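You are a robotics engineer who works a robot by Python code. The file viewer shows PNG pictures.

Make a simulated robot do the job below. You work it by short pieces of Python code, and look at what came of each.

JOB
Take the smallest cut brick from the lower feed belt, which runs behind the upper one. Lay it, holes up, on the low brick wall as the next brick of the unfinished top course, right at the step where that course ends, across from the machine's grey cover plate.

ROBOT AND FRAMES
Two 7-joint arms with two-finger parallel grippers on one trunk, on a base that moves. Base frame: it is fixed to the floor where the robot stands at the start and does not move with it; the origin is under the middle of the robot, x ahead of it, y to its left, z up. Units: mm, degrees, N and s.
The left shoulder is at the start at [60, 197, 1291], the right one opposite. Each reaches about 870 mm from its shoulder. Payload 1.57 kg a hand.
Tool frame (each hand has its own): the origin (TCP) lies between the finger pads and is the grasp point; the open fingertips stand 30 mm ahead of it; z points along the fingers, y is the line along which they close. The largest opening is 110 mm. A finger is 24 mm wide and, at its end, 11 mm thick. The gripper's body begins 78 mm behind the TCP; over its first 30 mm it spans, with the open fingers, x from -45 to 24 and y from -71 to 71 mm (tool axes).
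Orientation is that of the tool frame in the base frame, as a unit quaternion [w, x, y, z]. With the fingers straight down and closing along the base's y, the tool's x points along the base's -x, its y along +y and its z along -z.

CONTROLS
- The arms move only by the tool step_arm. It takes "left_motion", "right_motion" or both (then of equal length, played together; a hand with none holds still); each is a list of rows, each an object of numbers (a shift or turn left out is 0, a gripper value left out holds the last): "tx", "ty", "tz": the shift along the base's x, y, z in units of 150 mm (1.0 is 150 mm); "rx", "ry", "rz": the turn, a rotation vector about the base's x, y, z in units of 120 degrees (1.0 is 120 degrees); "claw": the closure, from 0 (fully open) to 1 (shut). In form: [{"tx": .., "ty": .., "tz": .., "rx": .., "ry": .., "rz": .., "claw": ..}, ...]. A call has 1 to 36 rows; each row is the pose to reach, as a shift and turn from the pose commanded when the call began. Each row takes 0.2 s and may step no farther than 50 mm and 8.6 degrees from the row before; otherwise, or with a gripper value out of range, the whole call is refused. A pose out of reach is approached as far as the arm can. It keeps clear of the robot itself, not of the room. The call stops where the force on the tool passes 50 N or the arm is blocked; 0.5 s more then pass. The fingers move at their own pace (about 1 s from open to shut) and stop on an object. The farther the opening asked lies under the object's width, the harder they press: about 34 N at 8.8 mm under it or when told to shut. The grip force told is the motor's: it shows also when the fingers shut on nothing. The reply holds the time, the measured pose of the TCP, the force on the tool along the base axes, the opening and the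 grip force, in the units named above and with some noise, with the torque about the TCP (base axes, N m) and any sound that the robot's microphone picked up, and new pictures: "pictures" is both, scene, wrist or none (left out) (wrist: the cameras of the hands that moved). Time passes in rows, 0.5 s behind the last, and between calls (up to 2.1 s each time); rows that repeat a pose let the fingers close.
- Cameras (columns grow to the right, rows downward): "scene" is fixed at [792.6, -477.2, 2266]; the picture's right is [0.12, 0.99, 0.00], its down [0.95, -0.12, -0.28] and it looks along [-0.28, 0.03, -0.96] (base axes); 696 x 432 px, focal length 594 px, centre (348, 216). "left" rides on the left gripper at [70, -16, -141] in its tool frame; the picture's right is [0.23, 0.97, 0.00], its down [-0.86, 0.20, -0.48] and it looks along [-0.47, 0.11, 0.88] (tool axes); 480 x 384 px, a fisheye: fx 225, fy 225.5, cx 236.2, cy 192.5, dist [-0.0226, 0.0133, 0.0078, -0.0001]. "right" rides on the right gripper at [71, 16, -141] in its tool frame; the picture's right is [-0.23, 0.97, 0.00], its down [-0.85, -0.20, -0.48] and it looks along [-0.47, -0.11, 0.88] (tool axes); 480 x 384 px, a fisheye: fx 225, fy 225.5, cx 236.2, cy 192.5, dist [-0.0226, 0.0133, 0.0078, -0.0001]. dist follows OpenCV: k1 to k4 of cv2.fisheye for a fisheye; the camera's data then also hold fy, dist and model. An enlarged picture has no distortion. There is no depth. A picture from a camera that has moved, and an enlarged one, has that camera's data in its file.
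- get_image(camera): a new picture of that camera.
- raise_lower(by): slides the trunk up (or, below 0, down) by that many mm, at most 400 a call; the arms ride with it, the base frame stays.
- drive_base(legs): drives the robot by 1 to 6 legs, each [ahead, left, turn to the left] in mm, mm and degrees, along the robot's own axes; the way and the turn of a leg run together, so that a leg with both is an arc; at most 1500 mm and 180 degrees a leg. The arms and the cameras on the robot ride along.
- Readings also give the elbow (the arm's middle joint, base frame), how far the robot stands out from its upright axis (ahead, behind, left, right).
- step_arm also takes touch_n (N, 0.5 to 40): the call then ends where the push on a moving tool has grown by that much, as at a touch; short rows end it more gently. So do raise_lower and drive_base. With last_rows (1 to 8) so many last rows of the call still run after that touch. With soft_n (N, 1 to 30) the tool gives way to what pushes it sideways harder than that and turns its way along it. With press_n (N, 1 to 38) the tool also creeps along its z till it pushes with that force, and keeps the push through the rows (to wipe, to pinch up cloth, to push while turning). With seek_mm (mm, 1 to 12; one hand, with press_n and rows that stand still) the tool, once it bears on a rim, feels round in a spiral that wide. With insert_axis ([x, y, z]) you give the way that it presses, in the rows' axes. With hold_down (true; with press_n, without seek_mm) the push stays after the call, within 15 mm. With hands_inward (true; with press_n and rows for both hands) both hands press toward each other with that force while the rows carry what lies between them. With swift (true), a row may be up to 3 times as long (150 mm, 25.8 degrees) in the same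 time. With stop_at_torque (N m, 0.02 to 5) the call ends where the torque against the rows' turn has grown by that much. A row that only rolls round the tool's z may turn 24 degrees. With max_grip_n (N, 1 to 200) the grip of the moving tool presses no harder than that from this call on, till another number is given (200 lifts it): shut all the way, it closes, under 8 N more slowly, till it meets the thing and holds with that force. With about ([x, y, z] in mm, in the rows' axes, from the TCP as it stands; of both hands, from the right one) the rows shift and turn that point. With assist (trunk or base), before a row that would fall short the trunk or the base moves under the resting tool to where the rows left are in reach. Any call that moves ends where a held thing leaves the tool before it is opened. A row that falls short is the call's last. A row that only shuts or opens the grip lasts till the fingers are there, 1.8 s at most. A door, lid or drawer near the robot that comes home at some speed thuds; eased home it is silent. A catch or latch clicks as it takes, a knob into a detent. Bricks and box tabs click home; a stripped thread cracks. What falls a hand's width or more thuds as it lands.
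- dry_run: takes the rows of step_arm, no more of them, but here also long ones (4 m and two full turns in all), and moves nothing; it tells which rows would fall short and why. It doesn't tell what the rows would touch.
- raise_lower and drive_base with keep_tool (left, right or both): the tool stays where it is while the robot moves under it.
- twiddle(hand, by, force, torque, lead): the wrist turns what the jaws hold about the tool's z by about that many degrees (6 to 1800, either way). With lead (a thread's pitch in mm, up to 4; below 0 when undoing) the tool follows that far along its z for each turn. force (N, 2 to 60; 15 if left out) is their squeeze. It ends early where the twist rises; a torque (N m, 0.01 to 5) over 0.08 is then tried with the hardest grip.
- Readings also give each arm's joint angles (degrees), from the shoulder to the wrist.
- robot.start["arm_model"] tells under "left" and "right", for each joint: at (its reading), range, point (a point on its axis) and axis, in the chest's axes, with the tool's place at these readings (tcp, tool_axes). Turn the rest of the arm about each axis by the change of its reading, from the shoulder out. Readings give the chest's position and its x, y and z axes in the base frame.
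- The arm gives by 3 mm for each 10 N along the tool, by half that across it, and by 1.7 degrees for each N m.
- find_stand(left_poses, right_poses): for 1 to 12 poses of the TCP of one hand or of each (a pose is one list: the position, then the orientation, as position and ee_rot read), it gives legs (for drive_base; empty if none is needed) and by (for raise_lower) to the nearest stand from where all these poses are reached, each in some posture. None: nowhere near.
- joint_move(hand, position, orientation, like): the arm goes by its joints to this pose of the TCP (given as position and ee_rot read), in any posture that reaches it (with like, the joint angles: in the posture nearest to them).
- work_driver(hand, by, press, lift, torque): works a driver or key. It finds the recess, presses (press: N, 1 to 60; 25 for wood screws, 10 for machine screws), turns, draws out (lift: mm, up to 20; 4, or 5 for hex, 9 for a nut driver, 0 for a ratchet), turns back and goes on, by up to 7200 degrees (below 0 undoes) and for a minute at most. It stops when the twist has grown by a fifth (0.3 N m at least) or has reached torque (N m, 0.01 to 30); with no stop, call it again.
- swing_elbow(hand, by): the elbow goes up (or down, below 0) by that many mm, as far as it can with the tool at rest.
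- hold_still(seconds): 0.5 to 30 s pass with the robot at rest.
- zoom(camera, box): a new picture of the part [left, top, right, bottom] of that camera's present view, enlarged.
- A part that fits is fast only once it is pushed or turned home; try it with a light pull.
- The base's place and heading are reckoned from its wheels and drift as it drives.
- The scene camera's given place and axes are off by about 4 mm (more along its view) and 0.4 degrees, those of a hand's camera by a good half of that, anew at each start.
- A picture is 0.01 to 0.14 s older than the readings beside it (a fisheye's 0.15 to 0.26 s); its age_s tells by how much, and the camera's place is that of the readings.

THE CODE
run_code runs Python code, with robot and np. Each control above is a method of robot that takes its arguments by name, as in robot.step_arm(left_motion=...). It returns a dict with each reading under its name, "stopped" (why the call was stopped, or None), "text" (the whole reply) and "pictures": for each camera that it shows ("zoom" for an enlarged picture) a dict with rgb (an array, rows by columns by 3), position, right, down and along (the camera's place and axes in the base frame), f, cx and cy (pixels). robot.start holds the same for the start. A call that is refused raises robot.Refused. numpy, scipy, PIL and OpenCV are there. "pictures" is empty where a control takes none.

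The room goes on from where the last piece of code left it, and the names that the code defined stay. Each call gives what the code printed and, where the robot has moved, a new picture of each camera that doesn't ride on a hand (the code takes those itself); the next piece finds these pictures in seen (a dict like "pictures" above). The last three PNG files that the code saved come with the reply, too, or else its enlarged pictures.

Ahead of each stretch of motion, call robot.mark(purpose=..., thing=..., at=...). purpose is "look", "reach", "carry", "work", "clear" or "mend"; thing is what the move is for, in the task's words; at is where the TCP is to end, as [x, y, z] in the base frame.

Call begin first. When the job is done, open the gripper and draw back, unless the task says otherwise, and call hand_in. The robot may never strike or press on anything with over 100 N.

Request:
begin()

```text
The code runs in /workdir/runs/start0.
time_s: 0.0
left_position: [450.6, 11.1, 1384.1]
left_ee_rot: [0.0, 0.0, 1.0, 0.0]
left_contact_force: [0.1, -0.1, 0.1]
left_wrist_torque: [0.03, 0.01, 0.02]
left_grip_width: 110.1
left_gripper_force: 0.0
left_joint angles: [-24.7, 16.7, 1.2, 70.7, -0.4, 92.6, 25.9]
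left_elbow: [174.5, 146.4, 1578.8]
right_position: [343.2, -292.0, 1510.7]
right_ee_rot: [-0.001, 0.0, 1.0, 0.0]
right_contact_force: [-0.3, 0.4, 0.0]
right_wrist_torque: [0.0, 0.0, -0.01]
right_grip_width: 109.9
right_gripper_force: 0.0
right_joint angles: [-4.4, -2.2, -21.7, 69.1, -0.9, 112.8, -17.6]
right_elbow: [81.1, -210.5, 1602.2]
trunk travel left (down, up): [-786.0, 204.0]
robot x, y, heading: [0.3, -0.5, 0.0]
stands out: [500.0, 323.0, 306.0, 364.0]
chest position: [1.1, -0.0, 1290.3]
chest axes: [[1.0, 0.0, -0.0016], [0.0, 1.0, 0.0009], [0.0016, -0.0009, 1.0]]
at 0 s; pictures: scene
```

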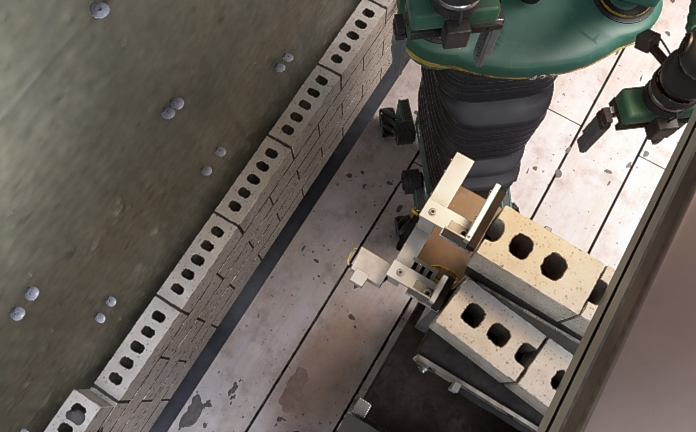

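```python
import json
from PIL import Image
s=robot.start
print({k:v for k,v in s.items() if k not in('pictures','text')})
def save(p,name,scale=1):
    im=Image.fromarray(np.asarray(p['rgb']).astype(np.uint8))
    if scale!=1: im=im.resize((int(im.width*scale),int(im.height*scale)),Image.LANCZOS)
    im.save(name)
P={}
for c in ['scene','left','right']:
    r=robot.get_image(camera=c)
    p=r['pictures'][c]; P[c]=p
    print(c,{k:v for k,v in p.items() if k!='rgb'})
    save(p,c+'.png',2)
```

```text
{'stopped': None, 'time_s': 0.0, 'left_position': [450.6, 11.1, 1384.1], 'left_ee_rot': [0.0, 0.0, 1.0, 0.0], 'left_contact_force': [0.1, -0.1, 0.1], 'left_wrist_torque': [0.03, 0.01, 0.02], 'left_grip_width': 110.1, 'left_gripper_force': 0.0, 'left_joint angles': [-24.7, 16.7, 1.2, 70.7, -0.4, 92.6, 25.9], 'left_elbow': [174.5, 146.4, 1578.8], 'right_position': [343.2, -292.0, 1510.7], 'right_ee_rot': [-0.001, 0.0, 1.0, 0.0], 'right_contact_force': [-0.3, 0.4, 0.0], 'right_wrist_torque': [0.0, 0.0, -0.01], 'right_grip_width': 109.9, 'right_gripper_force': 0.0, 'right_joint angles': [-4.4, -2.2, -21.7, 69.1, -0.9, 112.8, -17.6], 'right_elbow': [81.1, -210.5, 1602.2], 'trunk travel left (down, up)': [-786.0, 204.0], 'robot x, y, heading': [0.3, -0.5, 0.0], 'stands out': [500.0, 323.0, 306.0, 364.0], 'chest position': [1.1, -0.0, 1290.3], 'chest axes': [[1.0, 0.0, -0.0016], [0.0, 1.0, 0.0009], [0.0016, -0.0009, 1.0]], 'arm_model': {'left': {'at': [-24.71, 16.68, 1.24, 70.65, -0.37, 92.61, 25.88], 'range': [[-129.0, 129.0], [-18.0, 155.0], [-147.0, 147.0], [2.0, 147.0], [-164.0, 164.0], [-115.0, 115.0], [-172.0, 172.0]], 'point': [[58.1, 198.2, -99.1], [58.0, 198.3, 0.9], [82.1, 187.2, 90.2], [169.1, 146.4, 288.5], [256.6, 104.2, 328.7], [445.7, 12.4, 338.9], [445.8, 12.4, 268.9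]], 'axis': [[-0.0016, 0.0009, 1.0], [0.4181, 0.9084, -0.0001], [-0.2593, 0.1192, -0.9584], [0.4368, 0.8996, -0.0063], [-0.8987, 0.436, -0.0483], [0.4365, 0.8997, 0.0001], [-0.0025, 0.001, 1.0]], 'slides': [False, False, False, False, False, False, False], 'tcp': [446.3, 12.2, 95.9], 'tool_axes': [[-1.0, 0.0001, -0.0025], [0.0001, 1.0, -0.001], [0.0025, -0.001, -1.0]]}, 'right': {'at': [-4.37, -2.16, -21.66, 69.14, -0.87, 112.83, -17.63], 'range': [[-129.0, 129.0], [-18.0, 155.0], [-147.0, 147.0], [2.0, 147.0], [-164.0, 164.0], [-115.0, 115.0], [-172.0, 172.0]], 'point': [[58.1, -196.2, -98.8], [58.0, -196.1, 1.2], [54.3, -196.3, 94.3], [79.6, -207.2, 312.9], [153.2, -231.1, 384.2], [337.8, -289.7, 466.3], [337.9, -289.8, 396.3]], 'axis': [[0.0016, -0.0009, -1.0], [-0.0762, 0.9971, -0.001], [-0.0392, -0.002, 0.9992], [0.297, 0.9548, 0.0136], [0.8776, -0.2785, 0.3903], [0.3027, 0.9531, -0.0005], [0.0022, -0.0012, -1.0]], 'slides': [False, False, False, False, False, False, False], 'tcp': [338.3, -290.0, 223.3], 'tool_axes': [[-1.0, -0.0003, -0.0022], [-0.0003, 1.0, -0.0012], [0.0022, -0.0012, -1.0]]}}}
scene {'position': array([ 792.6, -477.2, 2266. ]), 'right': array([0.1205, 0.9927, 0.    ]), 'down': array([ 0.9522, -0.1156, -0.2827]), 'along': array([-0.2806,  0.0341, -0.9592]), 'f': 593.5, 'cx': 348.0, 'cy': 216.0, 'age_s': 0.039}
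left {'position': array([ 380.1,   -6.8, 1524.7]), 'right': array([-0.2272,  0.9739, -0.0012]), 'down': array([0.8555, 0.2002, 0.4776]), 'along': array([ 0.4653,  0.1075, -0.8786]), 'f': 225.0, 'cx': 236.2, 'cy': 192.5, 'fy': 225.5, 'dist': array([-0.0226,  0.0133,  0.0078, -0.0001]), 'model': 'fisheye', 'age_s': 0.199}
right {'position': array([ 273.9, -275.5, 1651.8]), 'right': array([0.2269, 0.9739, 0.0015]), 'down': array([ 0.8553, -0.2001,  0.4779]), 'along': array([ 0.4658, -0.1071, -0.8784]), 'f': 225.0, 'cx': 236.2, 'cy': 192.5, 'fy': 225.5, 'dist': array([-0.0226,  0.0133,  0.0078, -0.0001]), 'model': 'fisheye', 'age_s': 0.245}
at 0 s; pictures: scene.png, left.png, right.png
```

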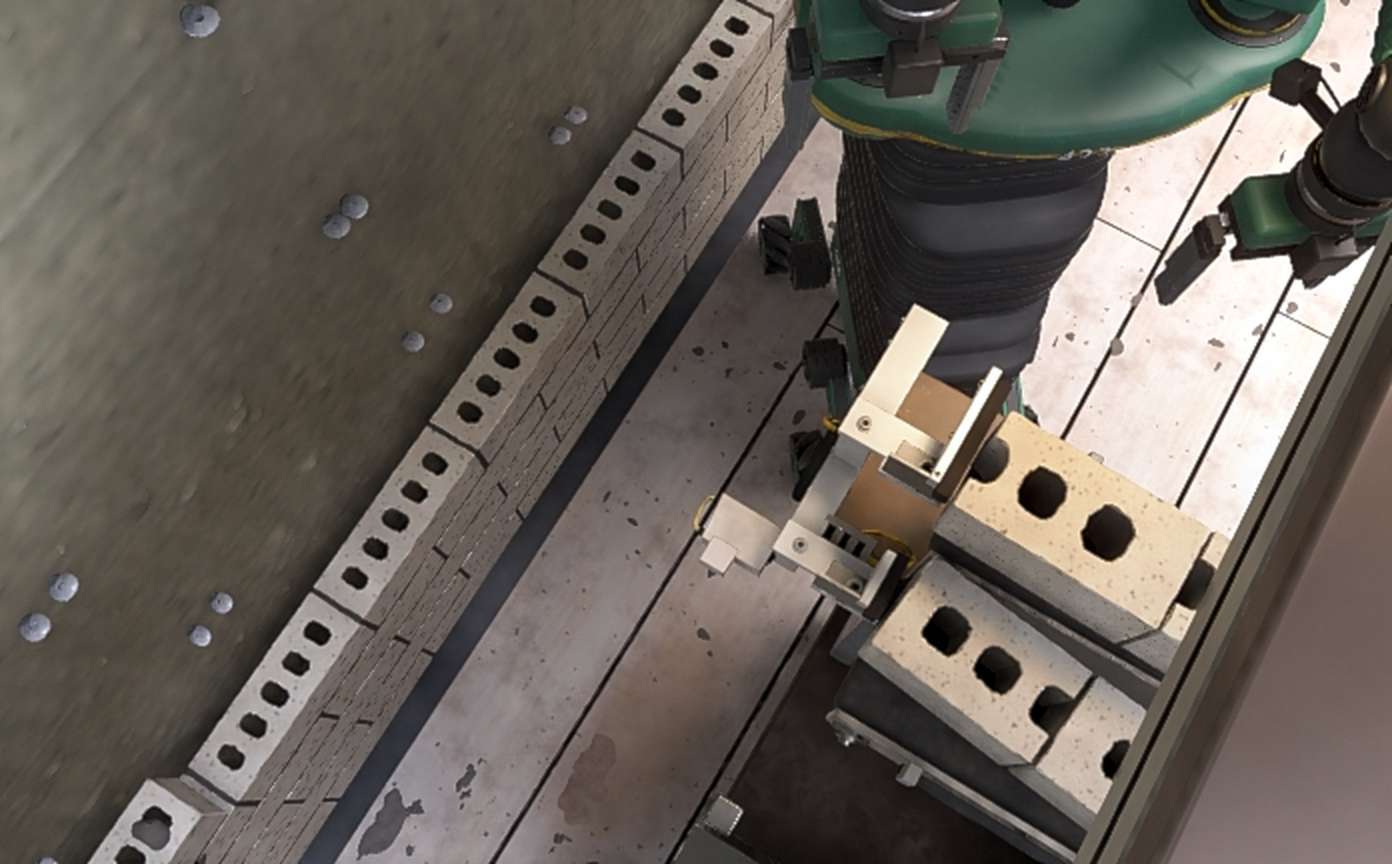

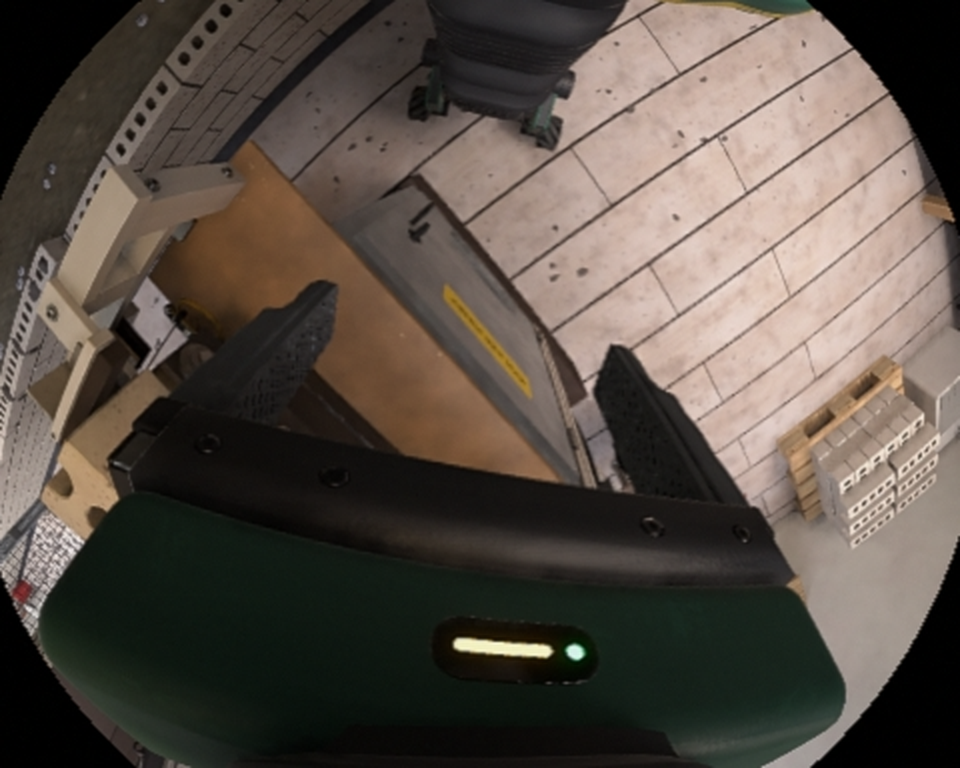

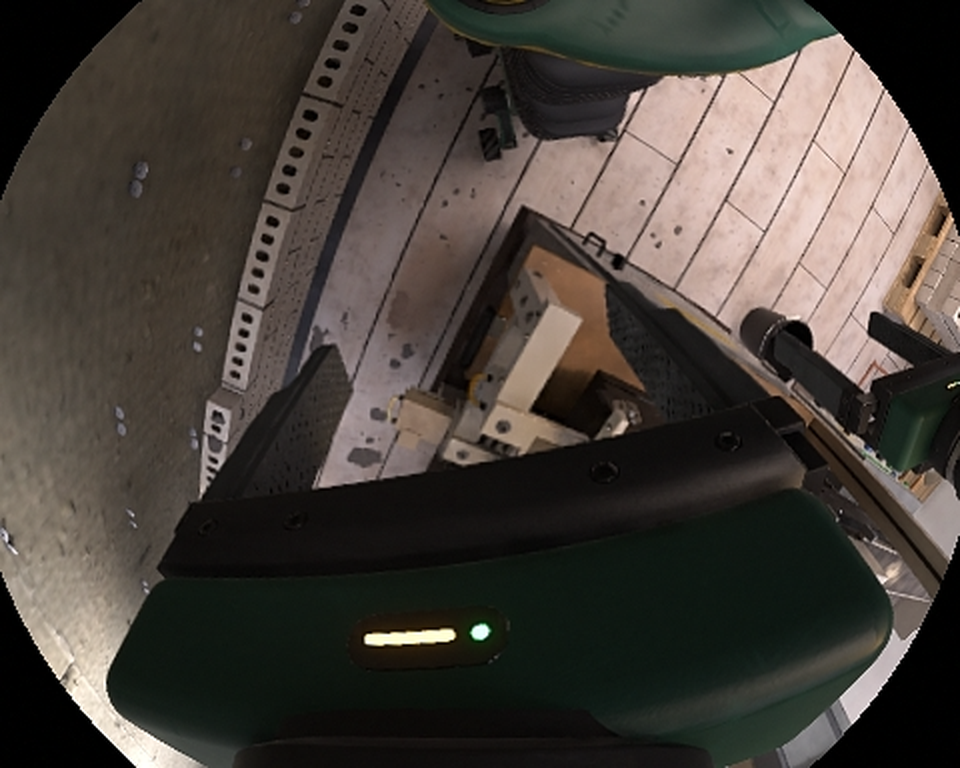

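```python
def zoom(c,box,name,scale=1):
    r=robot.zoom(camera=c,box=box); p=r['pictures']['zoom']; save(p,name,scale); return p
Z1=zoom('scene',[400,180,696,432],'z1.png',2)
print(Z1['rgb'].shape,{k:v for k,v in Z1.items() if k!='rgb'})
Z2=zoom('scene',[0,300,200,432],'z2.png',2)
Z3=zoom('right',[340,130,480,320],'z3.png',2)
print(Z3['rgb'].shape,{k:v for k,v in Z3.items() if k!='rgb'})
```

```text
(432, 696, 3) {'position': array([ 792.6, -477.2, 2266. ]), 'right': array([0.1205, 0.9927, 0.    ]), 'down': array([ 0.9522, -0.1156, -0.2827]), 'along': array([-0.2806,  0.0341, -0.9592]), 'f': 1017.4, 'cx': 99.4, 'cy': 61.7, 'age_s': 0.039}
(480, 480, 3) {'position': array([ 273.9, -275.5, 1651.8]), 'right': array([0.2269, 0.9739, 0.0015]), 'down': array([ 0.8553, -0.2001,  0.4779]), 'along': array([ 0.4658, -0.1071, -0.8784]), 'f': 181.5, 'cx': 90.7, 'cy': 90.7, 'age_s': 0.245}
at 0 s; pictures: z1.png, z2.png, z3.png
```

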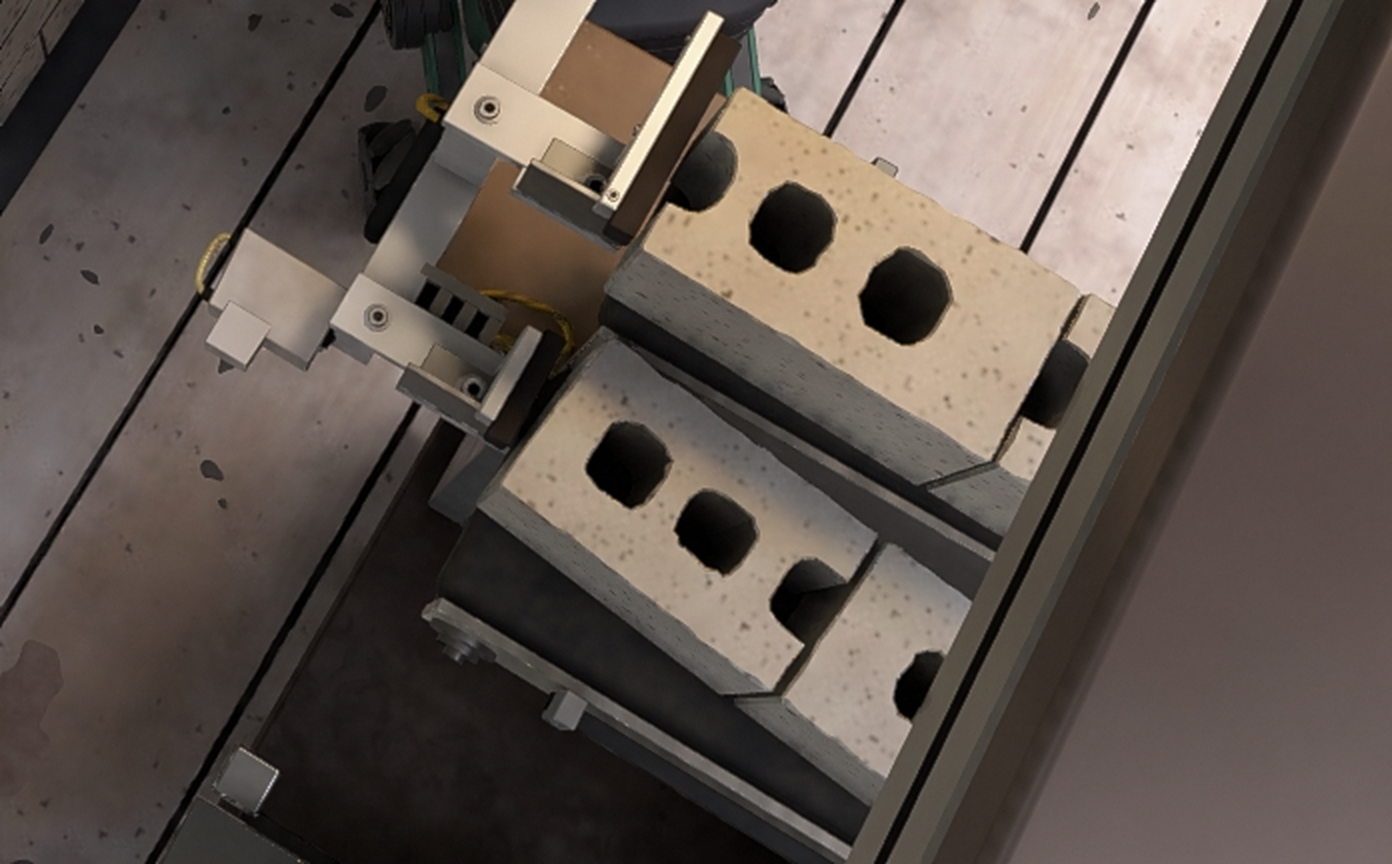

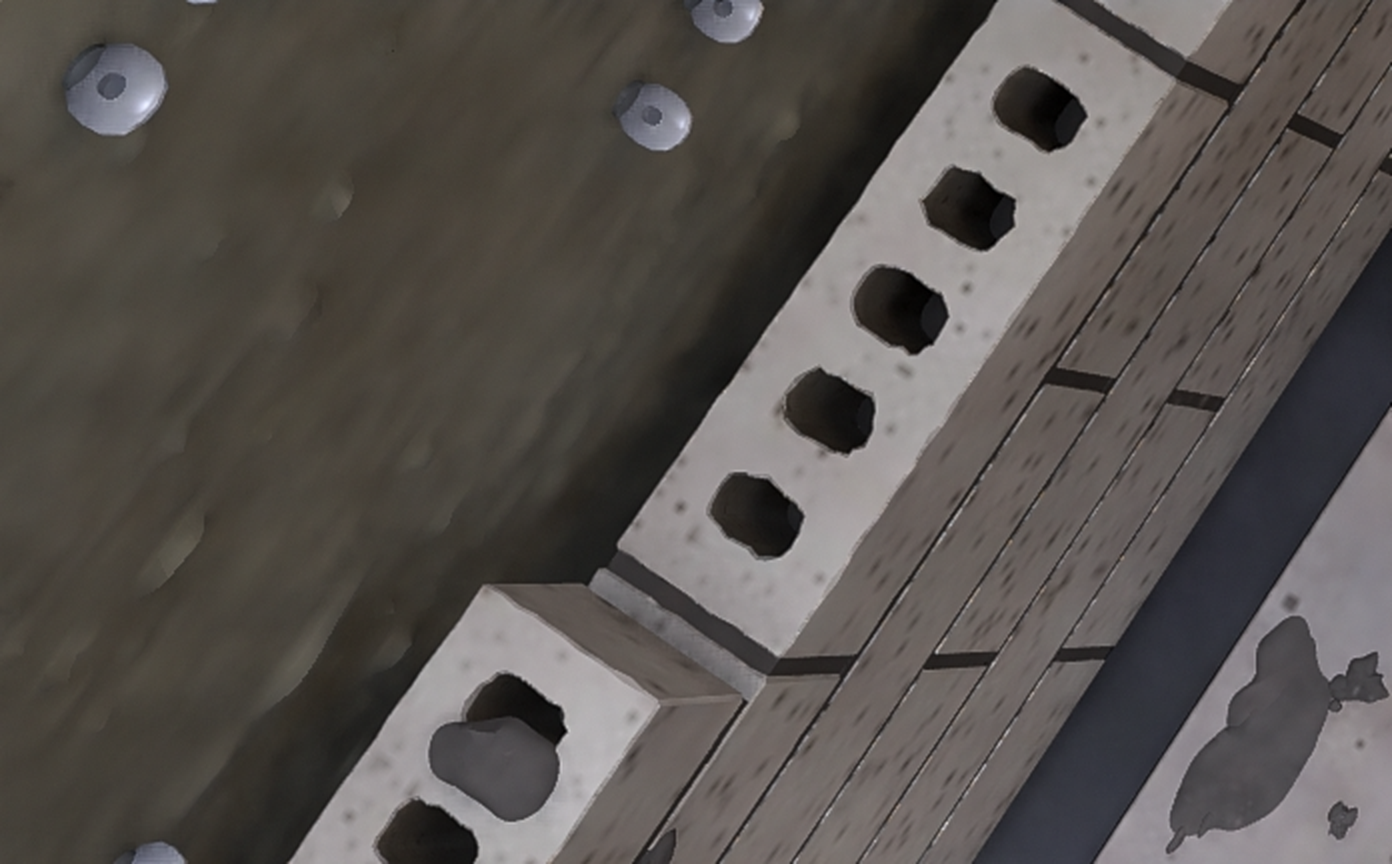

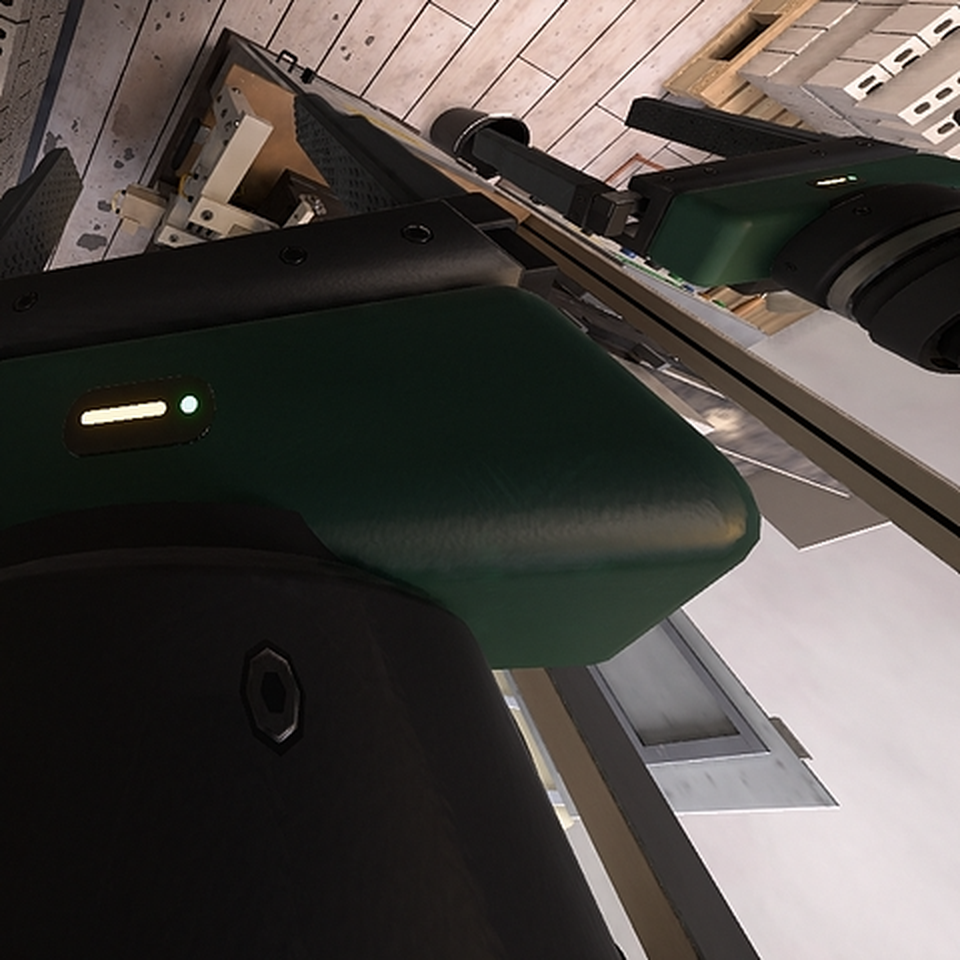

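```python
import cv2
from scipy.spatial.transform import Rotation as Rot
def ray(p,u,v):
    if p.get('model')=='fisheye':
        K=np.array([[p['f'],0,p['cx']],[0,p['fy'],p['cy']],[0,0,1]])
        x=(u-p['cx'])/p['f']; y=(v-p['cy'])/p['fy']; td=np.hypot(x,y); k=p['dist']; th=td
        for i in range(20):
            th=td/(1+k[0]*th**2+k[1]*th**4+k[2]*th**6+k[3]*th**8)
        d=np.array([x/td*np.sin(th),y/td*np.sin(th),np.cos(th)]) if td>1e-9 else np.array([0,0,1.])
    else:
        d=np.array([(u-p['cx'])/p['f'],(v-p['cy'])/p.get('fy',p['f']),1.])
    w=d[0]*np.array(p['right'])+d[1]*np.array(p['down'])+d[2]*np.array(p['along'])
    return np.array(p['position'],float),w/np.linalg.norm(w)
def proj(p,X):
    X=np.array(X,float)-p['position']
    d=np.array([X@p['right'],X@p['down'],X@p['along']])
    if p.get('model')=='fisheye':
        r=np.hypot(d[0],d[1]); th=np.arctan2(r,d[2]); k=p['dist']
        td=th*(1+k[0]*th**2+k[1]*th**4+k[2]*th**6+k[3]*th**8)
        return np.array([p['cx']+p['f']*td*d[0]/r,p['cy']+p['fy']*td*d[1]/r])
    return np.array([p['cx']+p['f']*d[0]/d[2],p['cy']+p.get('fy',p['f'])*d[1]/d[2]])
def atz(p,u,v,z):
    o,d=ray(p,u,v); return o+d*(z-o[2])/d[2]
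def tri(obs):
    A=np.zeros((3,3));b=np.zeros(3);rs=[]
    for p,u,v in obs:
        o,d=ray(p,u,v); M=np.eye(3)-np.outer(d,d); A+=M;b+=M@o; rs.append((o,M))
    X=np.linalg.solve(A,b)
    return X.round(1),[round(float(np.linalg.norm(M@(X-o))),1) for o,M in rs]
np.set_printoptions(suppress=True,precision=3)
print(tri([(P['scene'],432,212),(P['right'],251,213),(P['left'],26,156)]))
Z4=zoom('right',[170,100,350,250],'z4.png',2)
Z5=zoom('left',[0,60,160,290],'z5.png',2)
Z6=zoom('right',[70,130,190,260],'z6.png',2)
for z in (Z4,Z5,Z6): print(z['rgb'].shape,{k:v for k,v in z.items() if k!='rgb'})
```

```text
(array([ 514.9, -301.5, 1294.7]), [4.4, 1.6, 3.5])
(480, 480, 3) {'position': array([ 273.9, -275.5, 1651.8]), 'right': array([0.227, 0.974, 0.002]), 'down': array([ 0.855, -0.2  ,  0.478]), 'along': array([ 0.466, -0.107, -0.878]), 'f': 521.0, 'cx': 168.7, 'cy': 290.9, 'age_s': 0.245}
(480, 480, 3) {'position': array([ 380.1,   -6.8, 1524.7]), 'right': array([-0.227,  0.974, -0.001]), 'down': array([0.856, 0.2  , 0.478]), 'along': array([ 0.465,  0.107, -0.879]), 'f': 111.9, 'cx': 239.8, 'cy': 239.8, 'age_s': 0.199}
(480, 480, 3) {'position': array([ 273.9, -275.5, 1651.8]), 'right': array([0.227, 0.974, 0.002]), 'down': array([ 0.855, -0.2  ,  0.478]), 'along': array([ 0.466, -0.107, -0.878]), 'f': 639.5, 'cx': 613.3, 'cy': 230.1, 'age_s': 0.245}
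at 0 s; pictures: z4.png, z5.png, z6.png
```

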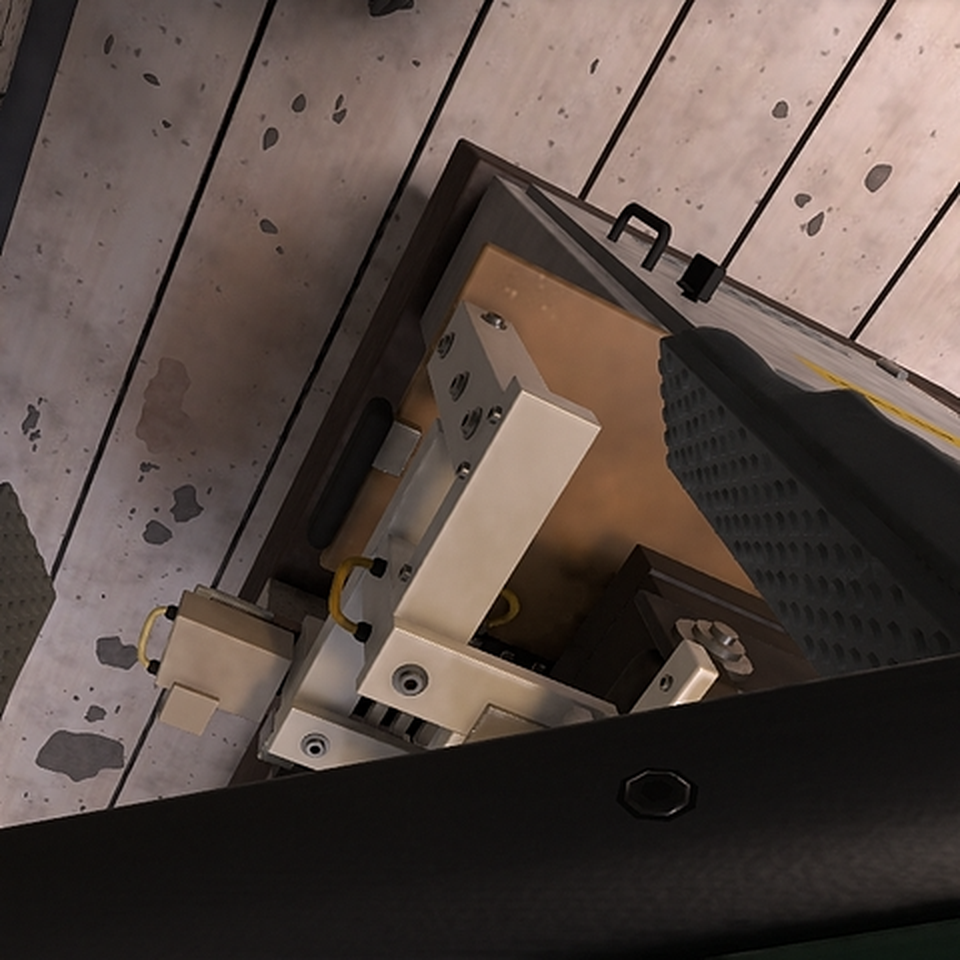

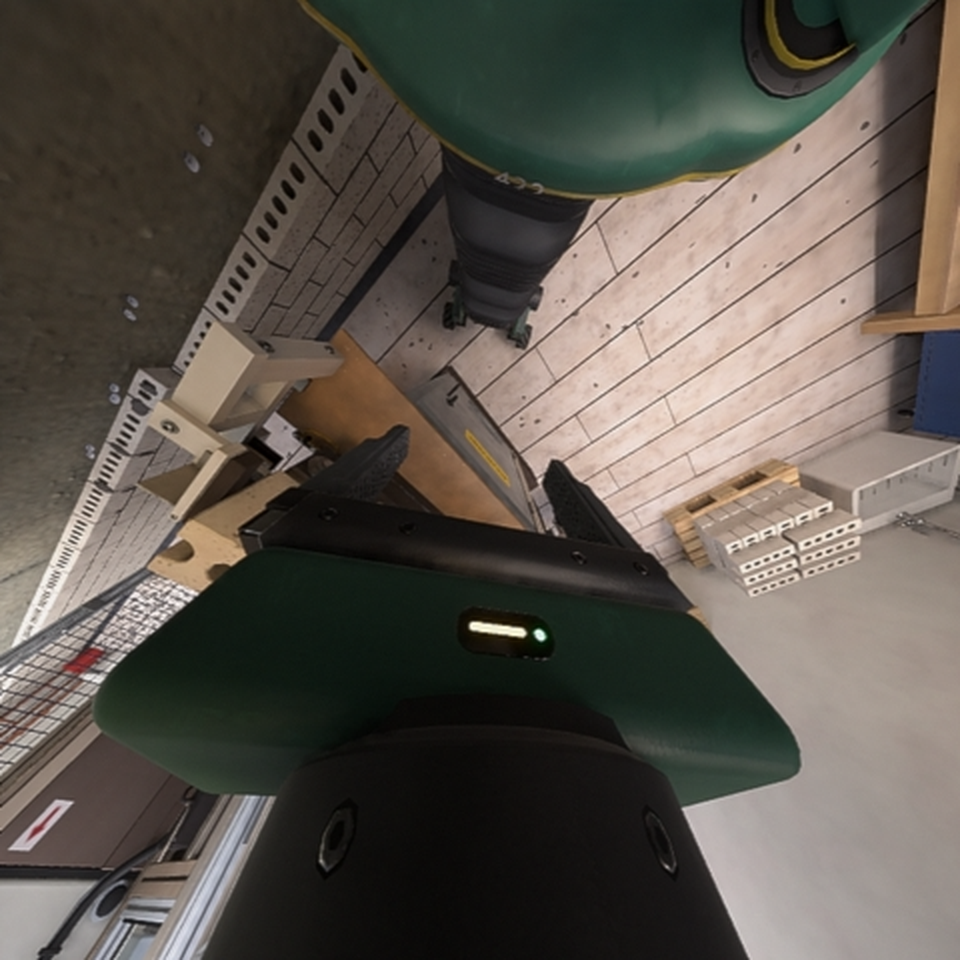

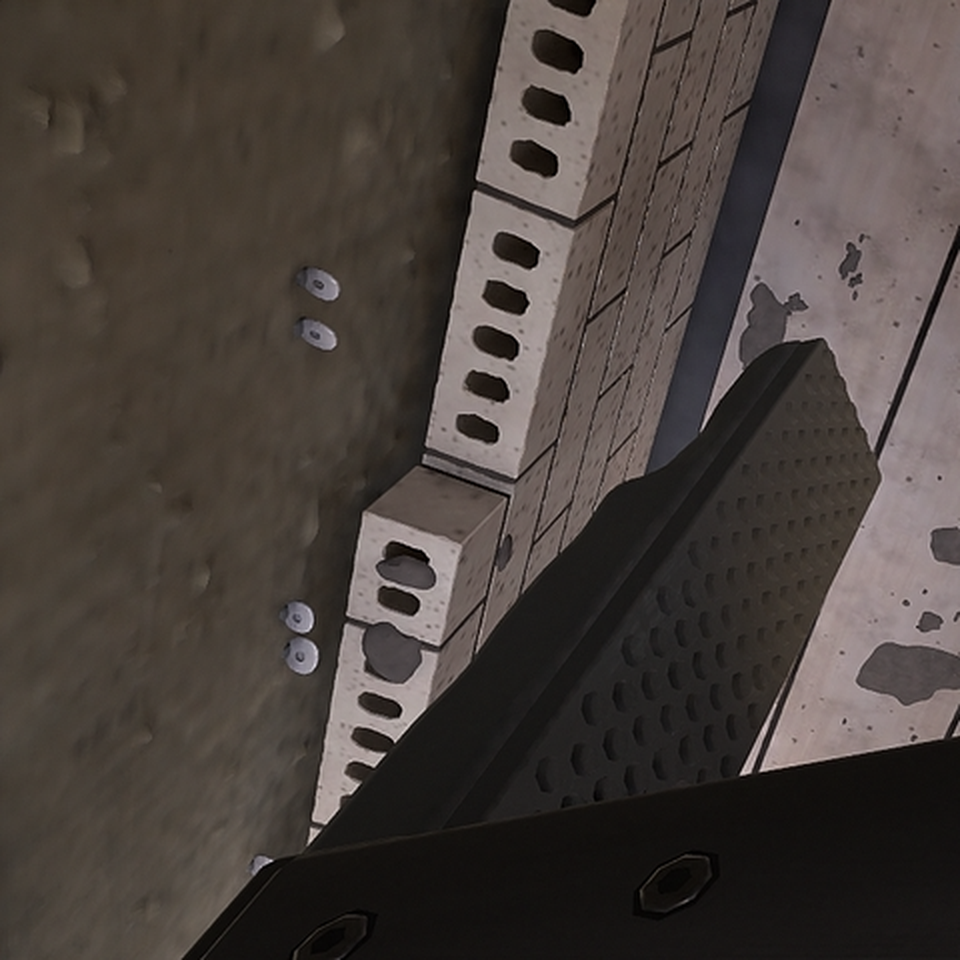

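```python
def T(*obs): return tri([(p,u/2-.25,v/2-.25) for p,u,v in obs])
for n,a,b in [('top back',(485,586),(363,511)),('top front',(661,703),(460,544)),('bot back',(589,584),(421,465)),('bot front',(747,699),(507,496)),
  ('h1',(756,515),(477,428)),('h2',(830,411),(486,386)),('h3',(900,309),(495,342)),('h4',(968,208),(505,297)),('h5',(1039,108),(516,250)),
  ('c back',(617,548),(426,447)),('c front',(778,657),(516,479)),('c2 front',(1176,79),(574,229)),
  ('washer1',(651,116),(316,334)),('washer2',(724,8),(317,284))]:
    print(n,T((Z2,*a),(Z6,*b)))
for n,a,b in [('bolt up',(488,107),(410,680)),('bolt low',(377,317),(314,745)),('cube',(237,335),(190,710))]:
    print(n,T((Z1,*a),(Z4,*b)))
```

```text
top back (array([  697.2, -1210.8,   605.5]), [4.5, 4.5])
top front (array([  751.8, -1139.6,   605.5]), [4.9, 4.9])
bot back (array([  697.2, -1204.8,   516.8]), [4.0, 4.0])
bot front (array([  752.4, -1140.1,   512.5]), [5.2, 5.2])
h1 (array([  676.1, -1137.4,   505.1]), [4.3, 4.3])
h2 (array([  635.4, -1104.3,   506.5]), [4.5, 4.5])
h3 (array([  594.8, -1073. ,   505.6]), [4.6, 4.6])
h4 (array([  554.4, -1041.6,   505.3]), [4.0, 4.0])
h5 (array([  513.9, -1008.4,   506. ]), [3.9, 3.9])
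c back (array([  683. , -1196.5,   507.7]), [4.1, 4.1])
c front (array([  737.6, -1127.4,   506.7]), [3.5, 3.5])
c2 front (array([ 508. , -947.3,  503.9]), [4.0, 4.0])
washer1 (array([  517.5, -1131.1,   632.4]), [3.7, 3.7])
washer2 (array([  476.2, -1098.7,   639. ]), [4.7, 4.7])
bolt up (array([ 516.3, -299.5, 1292.8]), [1.2, 1.2])
bolt low (array([ 599.8, -361.6, 1211.8]), [2.0, 2.0])
cube (array([ 592.4, -433.5, 1167.5]), [1.5, 1.5])
at 0 s; pictures: none, as the robot has not moved
```

```python
Z7=zoom('left',[0,230,130,384],'z7.png',2)
Z8=zoom('right',[0,0,480,384],'z8.png',2)
Z9=zoom('left',[10,130,120,280],'z9.png',2)
for z in (Z7,Z8,Z9): print(z['rgb'].shape,{k:v for k,v in z.items() if k in('f','cx','cy')})
```

```text
(480, 480, 3) {'f': 244.7, 'cx': 524.5, 'cy': -44.9}
(480, 480, 3) {'f': 111.9, 'cx': 239.8, 'cy': 239.8}
(480, 480, 3) {'f': 417.8, 'cx': 718.7, 'cy': 196.1}
at 0 s; pictures: z7.png, z8.png, z9.png
```

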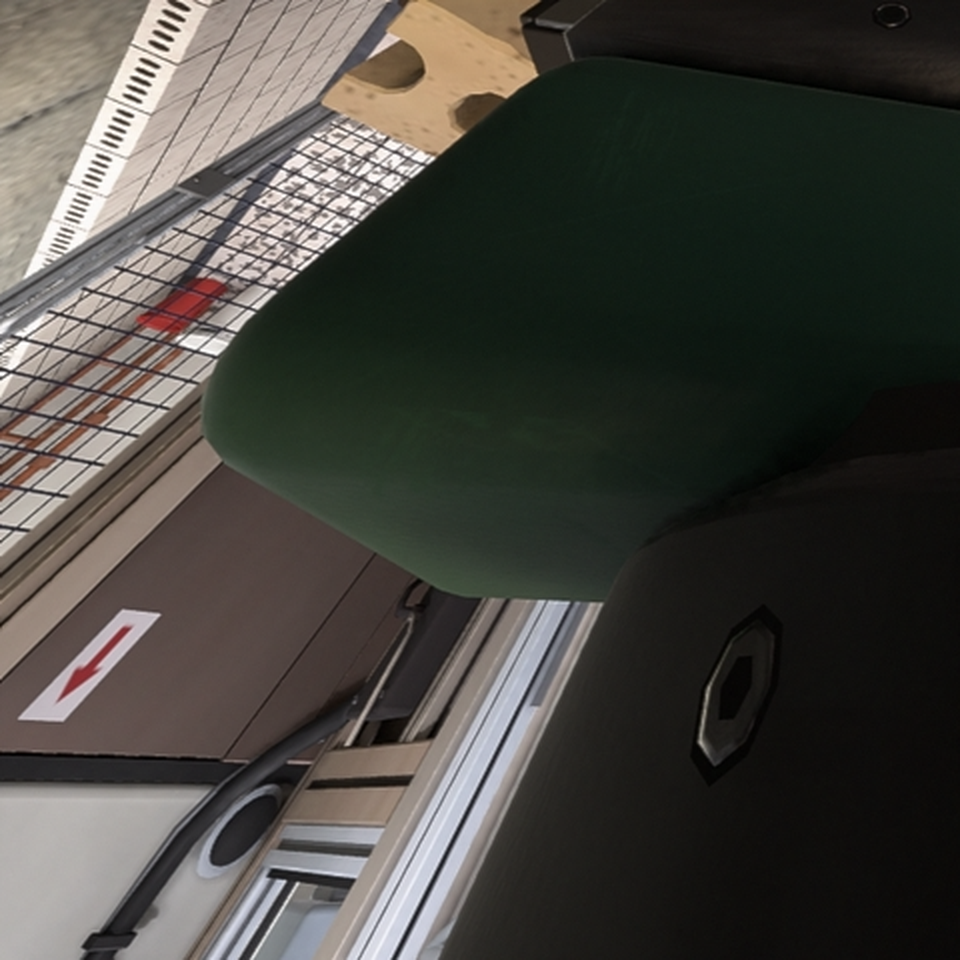

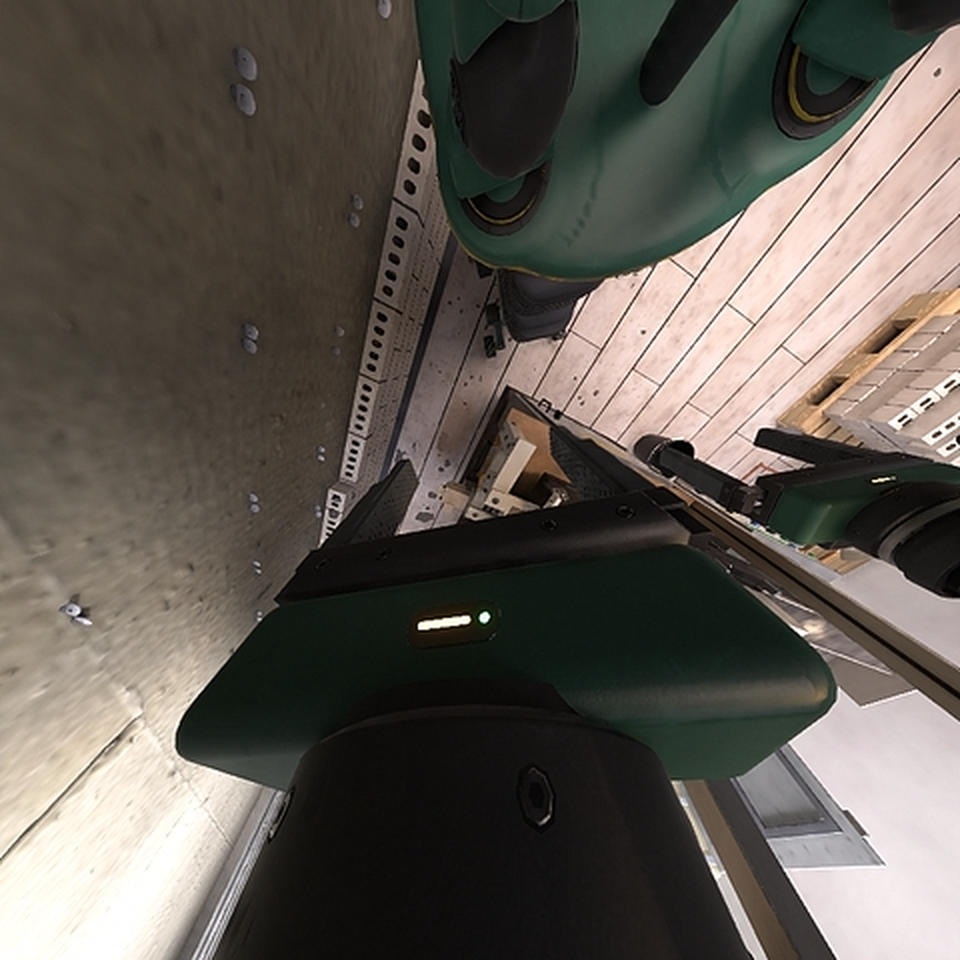

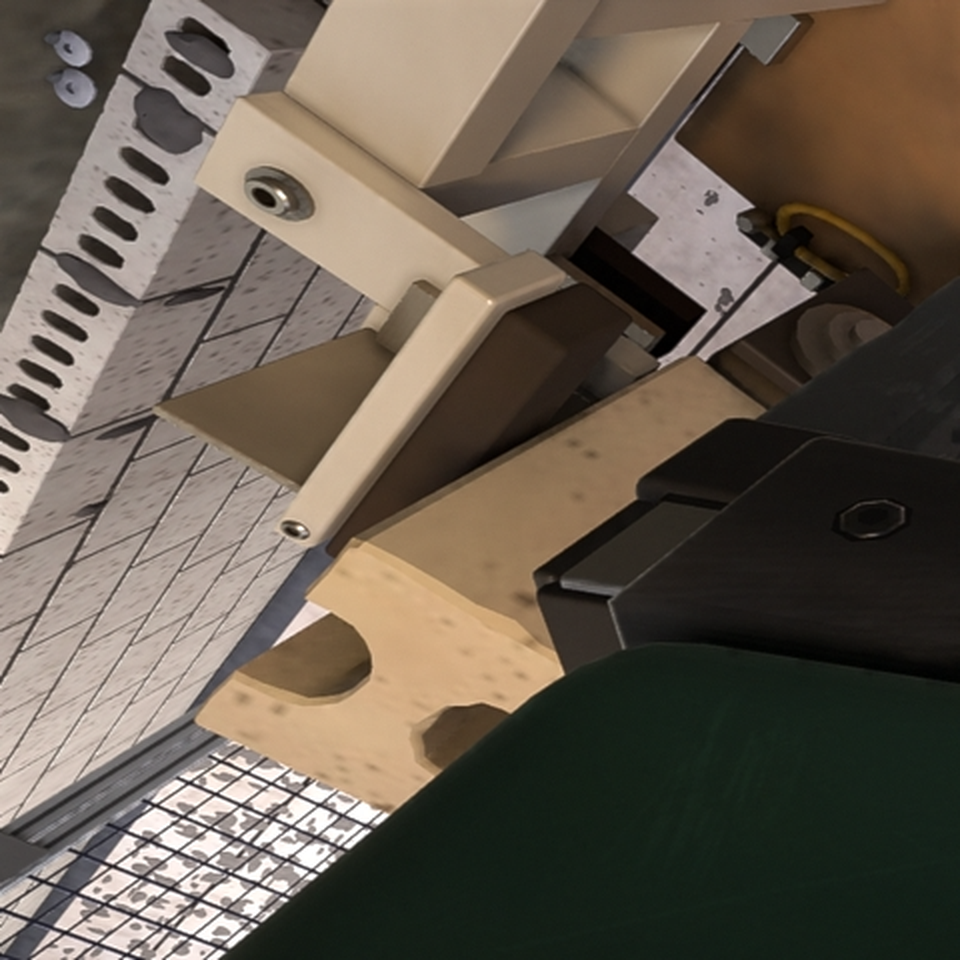

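```python
ang=np.arctan2(-1127.4+947.3,737.6-508); print(np.degrees(ang))
# wall direction from long line in the scene picture
S=P['scene']
a=atz(S,230/2,757/2,506); b=atz(S,736/2,26/2,506); ang=np.arctan2(*(a-b)[[1,0]]); print(a,b,np.degrees(ang))
U=np.array([np.cos(ang),np.sin(ang),0]); N=np.array([-np.sin(ang),np.cos(ang),0]); Zv=np.array([0,0,1.])
def un(X): X=np.array(X,float); return np.array([X@U,X@N,X[2]]).round(1)
def xy(u,n,z): return u*U+n*N+z*Zv
def TT(n,*o):
    X,e=T(*o); print(n,X,'un',un(X),e); return X
TT('upbrick c1',(Z1,742,88),(Z9,355,540))
TT('upbrick c2',(Z1,640,245),(Z9,195,718))
TT('stop bolt',(Z1,613,195),(Z9,293,529))
TT('bolt',(Z1,488,107),(Z9,265,193),(Z4,410,680))
TT('base corner',(Z4,462,138),(P['left'],416,174))
TT('orange corner',(Z4,490,243),(P['left'],250,141))
TT('post top corner',(Z4,522,389),(P['left'],113,165),(S,917,305))
TT('step top front',(Z2,661,703),(Z6,460,544),(Z9,270,52))
TT('wheel R',(P['left'],420,103),(P['right'],489,143),(S,803,462))
for n,p,u,v,z in [('wheelL',P['left'],542,130,50),('wheelR',P['left'],420,103,50),('wheelRR',S,775,243,50),('basecorner',Z4,462,138,0),('basecorner',P['left'],416,174,0),('wall foot',S,335,858,0),('wall foot',S,808,140,0)]:
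    X=atz(p,u/2,v/2,z); print(n,X,un(X))
for z in (1500,1700,1800,1900,2000):
    print(z,un(atz(S,696,110,z)),un(atz(S,537,432,z)))
for z in (1200,1250):
    print(z,[un(atz(Z1,u/2,v/2,z)) for u,v in [(607,337),(503,485),(775,690),(877,540),(890,546),(785,697)]])
```

```text
-38.11090915468016
[  678.513 -1134.731   506.   ] [-436.288 -258.672  506.   ] -38.16180943534844
upbrick c1 [ 544.3 -201.9 1384.5] un [ 552.7  177.6 1384.5] [4.2, 4.2]
upbrick c2 [ 612.  -260.4 1385. ] un [ 642.1  173.4 1385. ] [2.8, 2.8]
stop bolt [ 579.7 -261.  1353. ] un [ 617.1  153.  1353. ] [3.7, 3.7]
bolt [ 514.1 -300.9 1298.3] un [ 590.1   81.1 1298.3] [4.3, 3.8, 1.7]
base corner [ 443.7 -153.8  242.8] un [443.9 153.2 242.8] [3.1, 3.1]
orange corner [ 389.7 -223.1 1110.4] un [ 444.3   65.4 1110.4] [0.4, 0.4]
post top corner [ 406.9 -235.7 1284.3] un [ 465.6   66.1 1284.3] [1.4, 4.2, 5.2]
step top front [  749.7 -1136.5   614. ] un [1291.7 -430.4  614. ] [6.7, 4.1, 3.6]
wheel R [ 226.1 -206.9   68.3] un [305.6 -23.   68.3] [5.8, 5.2, 7.4]
wheelL [222.412 179.834  50.   ] [ 63.8 278.8  50. ]
wheelR [ 223.822 -213.208   50.   ] [307.7 -29.3  50. ]
wheelRR [-235.652 -189.773   50.   ] [ -68.  -294.8   50. ]
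basecorner [ 470.342 -131.078    0.   ] [450.8 187.6   0. ]
basecorner [ 460.646 -180.793    0.   ] [473.9 142.5   0. ]
wall foot [  844.911 -1137.982     0.   ] [1367.5 -372.7    0. ]
wall foot [-489.763  -79.34     0.   ] [-336.1 -365.     0. ]
1500 [ 334.5  338.7 1500. ] [ 839.9  335.8 1500. ]
1700 [ 486.9  280.2 1700. ] [ 860.3  278.  1700. ]
1800 [ 563.   250.9 1800. ] [ 870.5  249.1 1800. ]
1900 [ 639.2  221.6 1900. ] [ 880.7  220.2 1900. ]
2000 [ 715.4  192.4 2000. ] [ 890.9  191.4 2000. ]
1200 [array([ 638.2,  197.7, 1200. ]), array([ 734.8,  188.1, 1200. ]), array([ 753.5,  354.9, 1200. ]), array([ 659.5,  366.3, 1200. ]), array([ 658.8,  373.4, 1200. ]), array([ 754. ,  360.8, 1200. ])]
1250 [array([ 651.3,  193.8, 1250. ]), array([ 743.4,  184.6, 1250. ]), array([ 761.2,  343.6, 1250. ]), array([ 671.7,  354.5, 1250. ]), array([ 671. ,  361.2, 1250. ]), array([ 761.7,  349.2, 1250. ])]
at 0 s; pictures: none, as the robot has not moved
```

```python
def azel(p,u,v):
    o,d=ray(p,u/2,v/2); return np.degrees(np.arctan2(d@N,d@U)).round(1),np.degrees(np.arcsin(d[2])).round(1)
print('right cam',un(P['right']['position']),'left cam',un(P['left']['position']),'scene',un(S['position']))
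for pt in [(535,215),(960,500),(520,240),(960,572),(505,670),(665,958),(590,670),(785,958),(445,115),(528,130)]: print('Z3',pt,azel(Z3,*pt))
for pt in [(0,305),(320,105),(0,545),(205,380),(0,680),(220,465),(0,750),(300,765),(190,958),(480,600),(350,958),(550,600),(225,760),(380,555)]: print('Z7',pt,azel(Z7,*pt))
Z10=zoom('left',[330,230,480,384],'z10.png',2)
Z11=zoom('right',[0,230,160,384],'z11.png',2)
Z12=zoom('scene',[500,0,696,200],'z12.png',2)
```

```text
right cam [ 385.6  -47.4 1651.8] left cam [ 303.1  229.5 1524.7] scene [ 918.1  114.5 2266. ]
Z3 (535, 215) (np.float64(85.2), np.float64(-36.5))
Z3 (960, 500) (np.float64(84.8), np.float64(-10.4))
Z3 (520, 240) (np.float64(81.5), np.float64(-35.5))
Z3 (960, 572) (np.float64(81.5), np.float64(-8.0))
Z3 (505, 670) (np.float64(53.3), np.float64(-7.1))
Z3 (665, 958) (np.float64(54.5), np.float64(3.1))
Z3 (590, 670) (np.float64(59.2), np.float64(-6.6))
Z3 (785, 958) (np.float64(60.2), np.float64(2.9))
Z3 (445, 115) (np.float64(91.5), np.float64(-50.5))
Z3 (528, 130) (np.float64(94.8), np.float64(-42.8))
Z7 (0, 305) (np.float64(-9.8), np.float64(-11.3))
Z7 (320, 105) (np.float64(-9.7), np.float64(-21.9))
Z7 (0, 545) (np.float64(-1.7), np.float64(-5.5))
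Z7 (205, 380) (np.float64(-1.3), np.float64(-10.9))
Z7 (0, 680) (np.float64(2.2), np.float64(-2.5))
Z7 (220, 465) (np.float64(2.3), np.float64(-8.5))
Z7 (0, 750) (np.float64(4.1), np.float64(-1.1))
Z7 (300, 765) (np.float64(14.0), np.float64(-1.0))
Z7 (190, 958) (np.float64(14.6), np.float64(2.8))
Z7 (480, 600) (np.float64(17.2), np.float64(-5.6))
Z7 (350, 958) (np.float64(20.1), np.float64(3.0))
Z7 (550, 600) (np.float64(20.6), np.float64(-5.8))
Z7 (225, 760) (np.float64(11.2), np.float64(-1.0))
Z7 (380, 555) (np.float64(11.4), np.float64(-6.6))
at 0 s; pictures: z10.png, z11.png, z12.png
```

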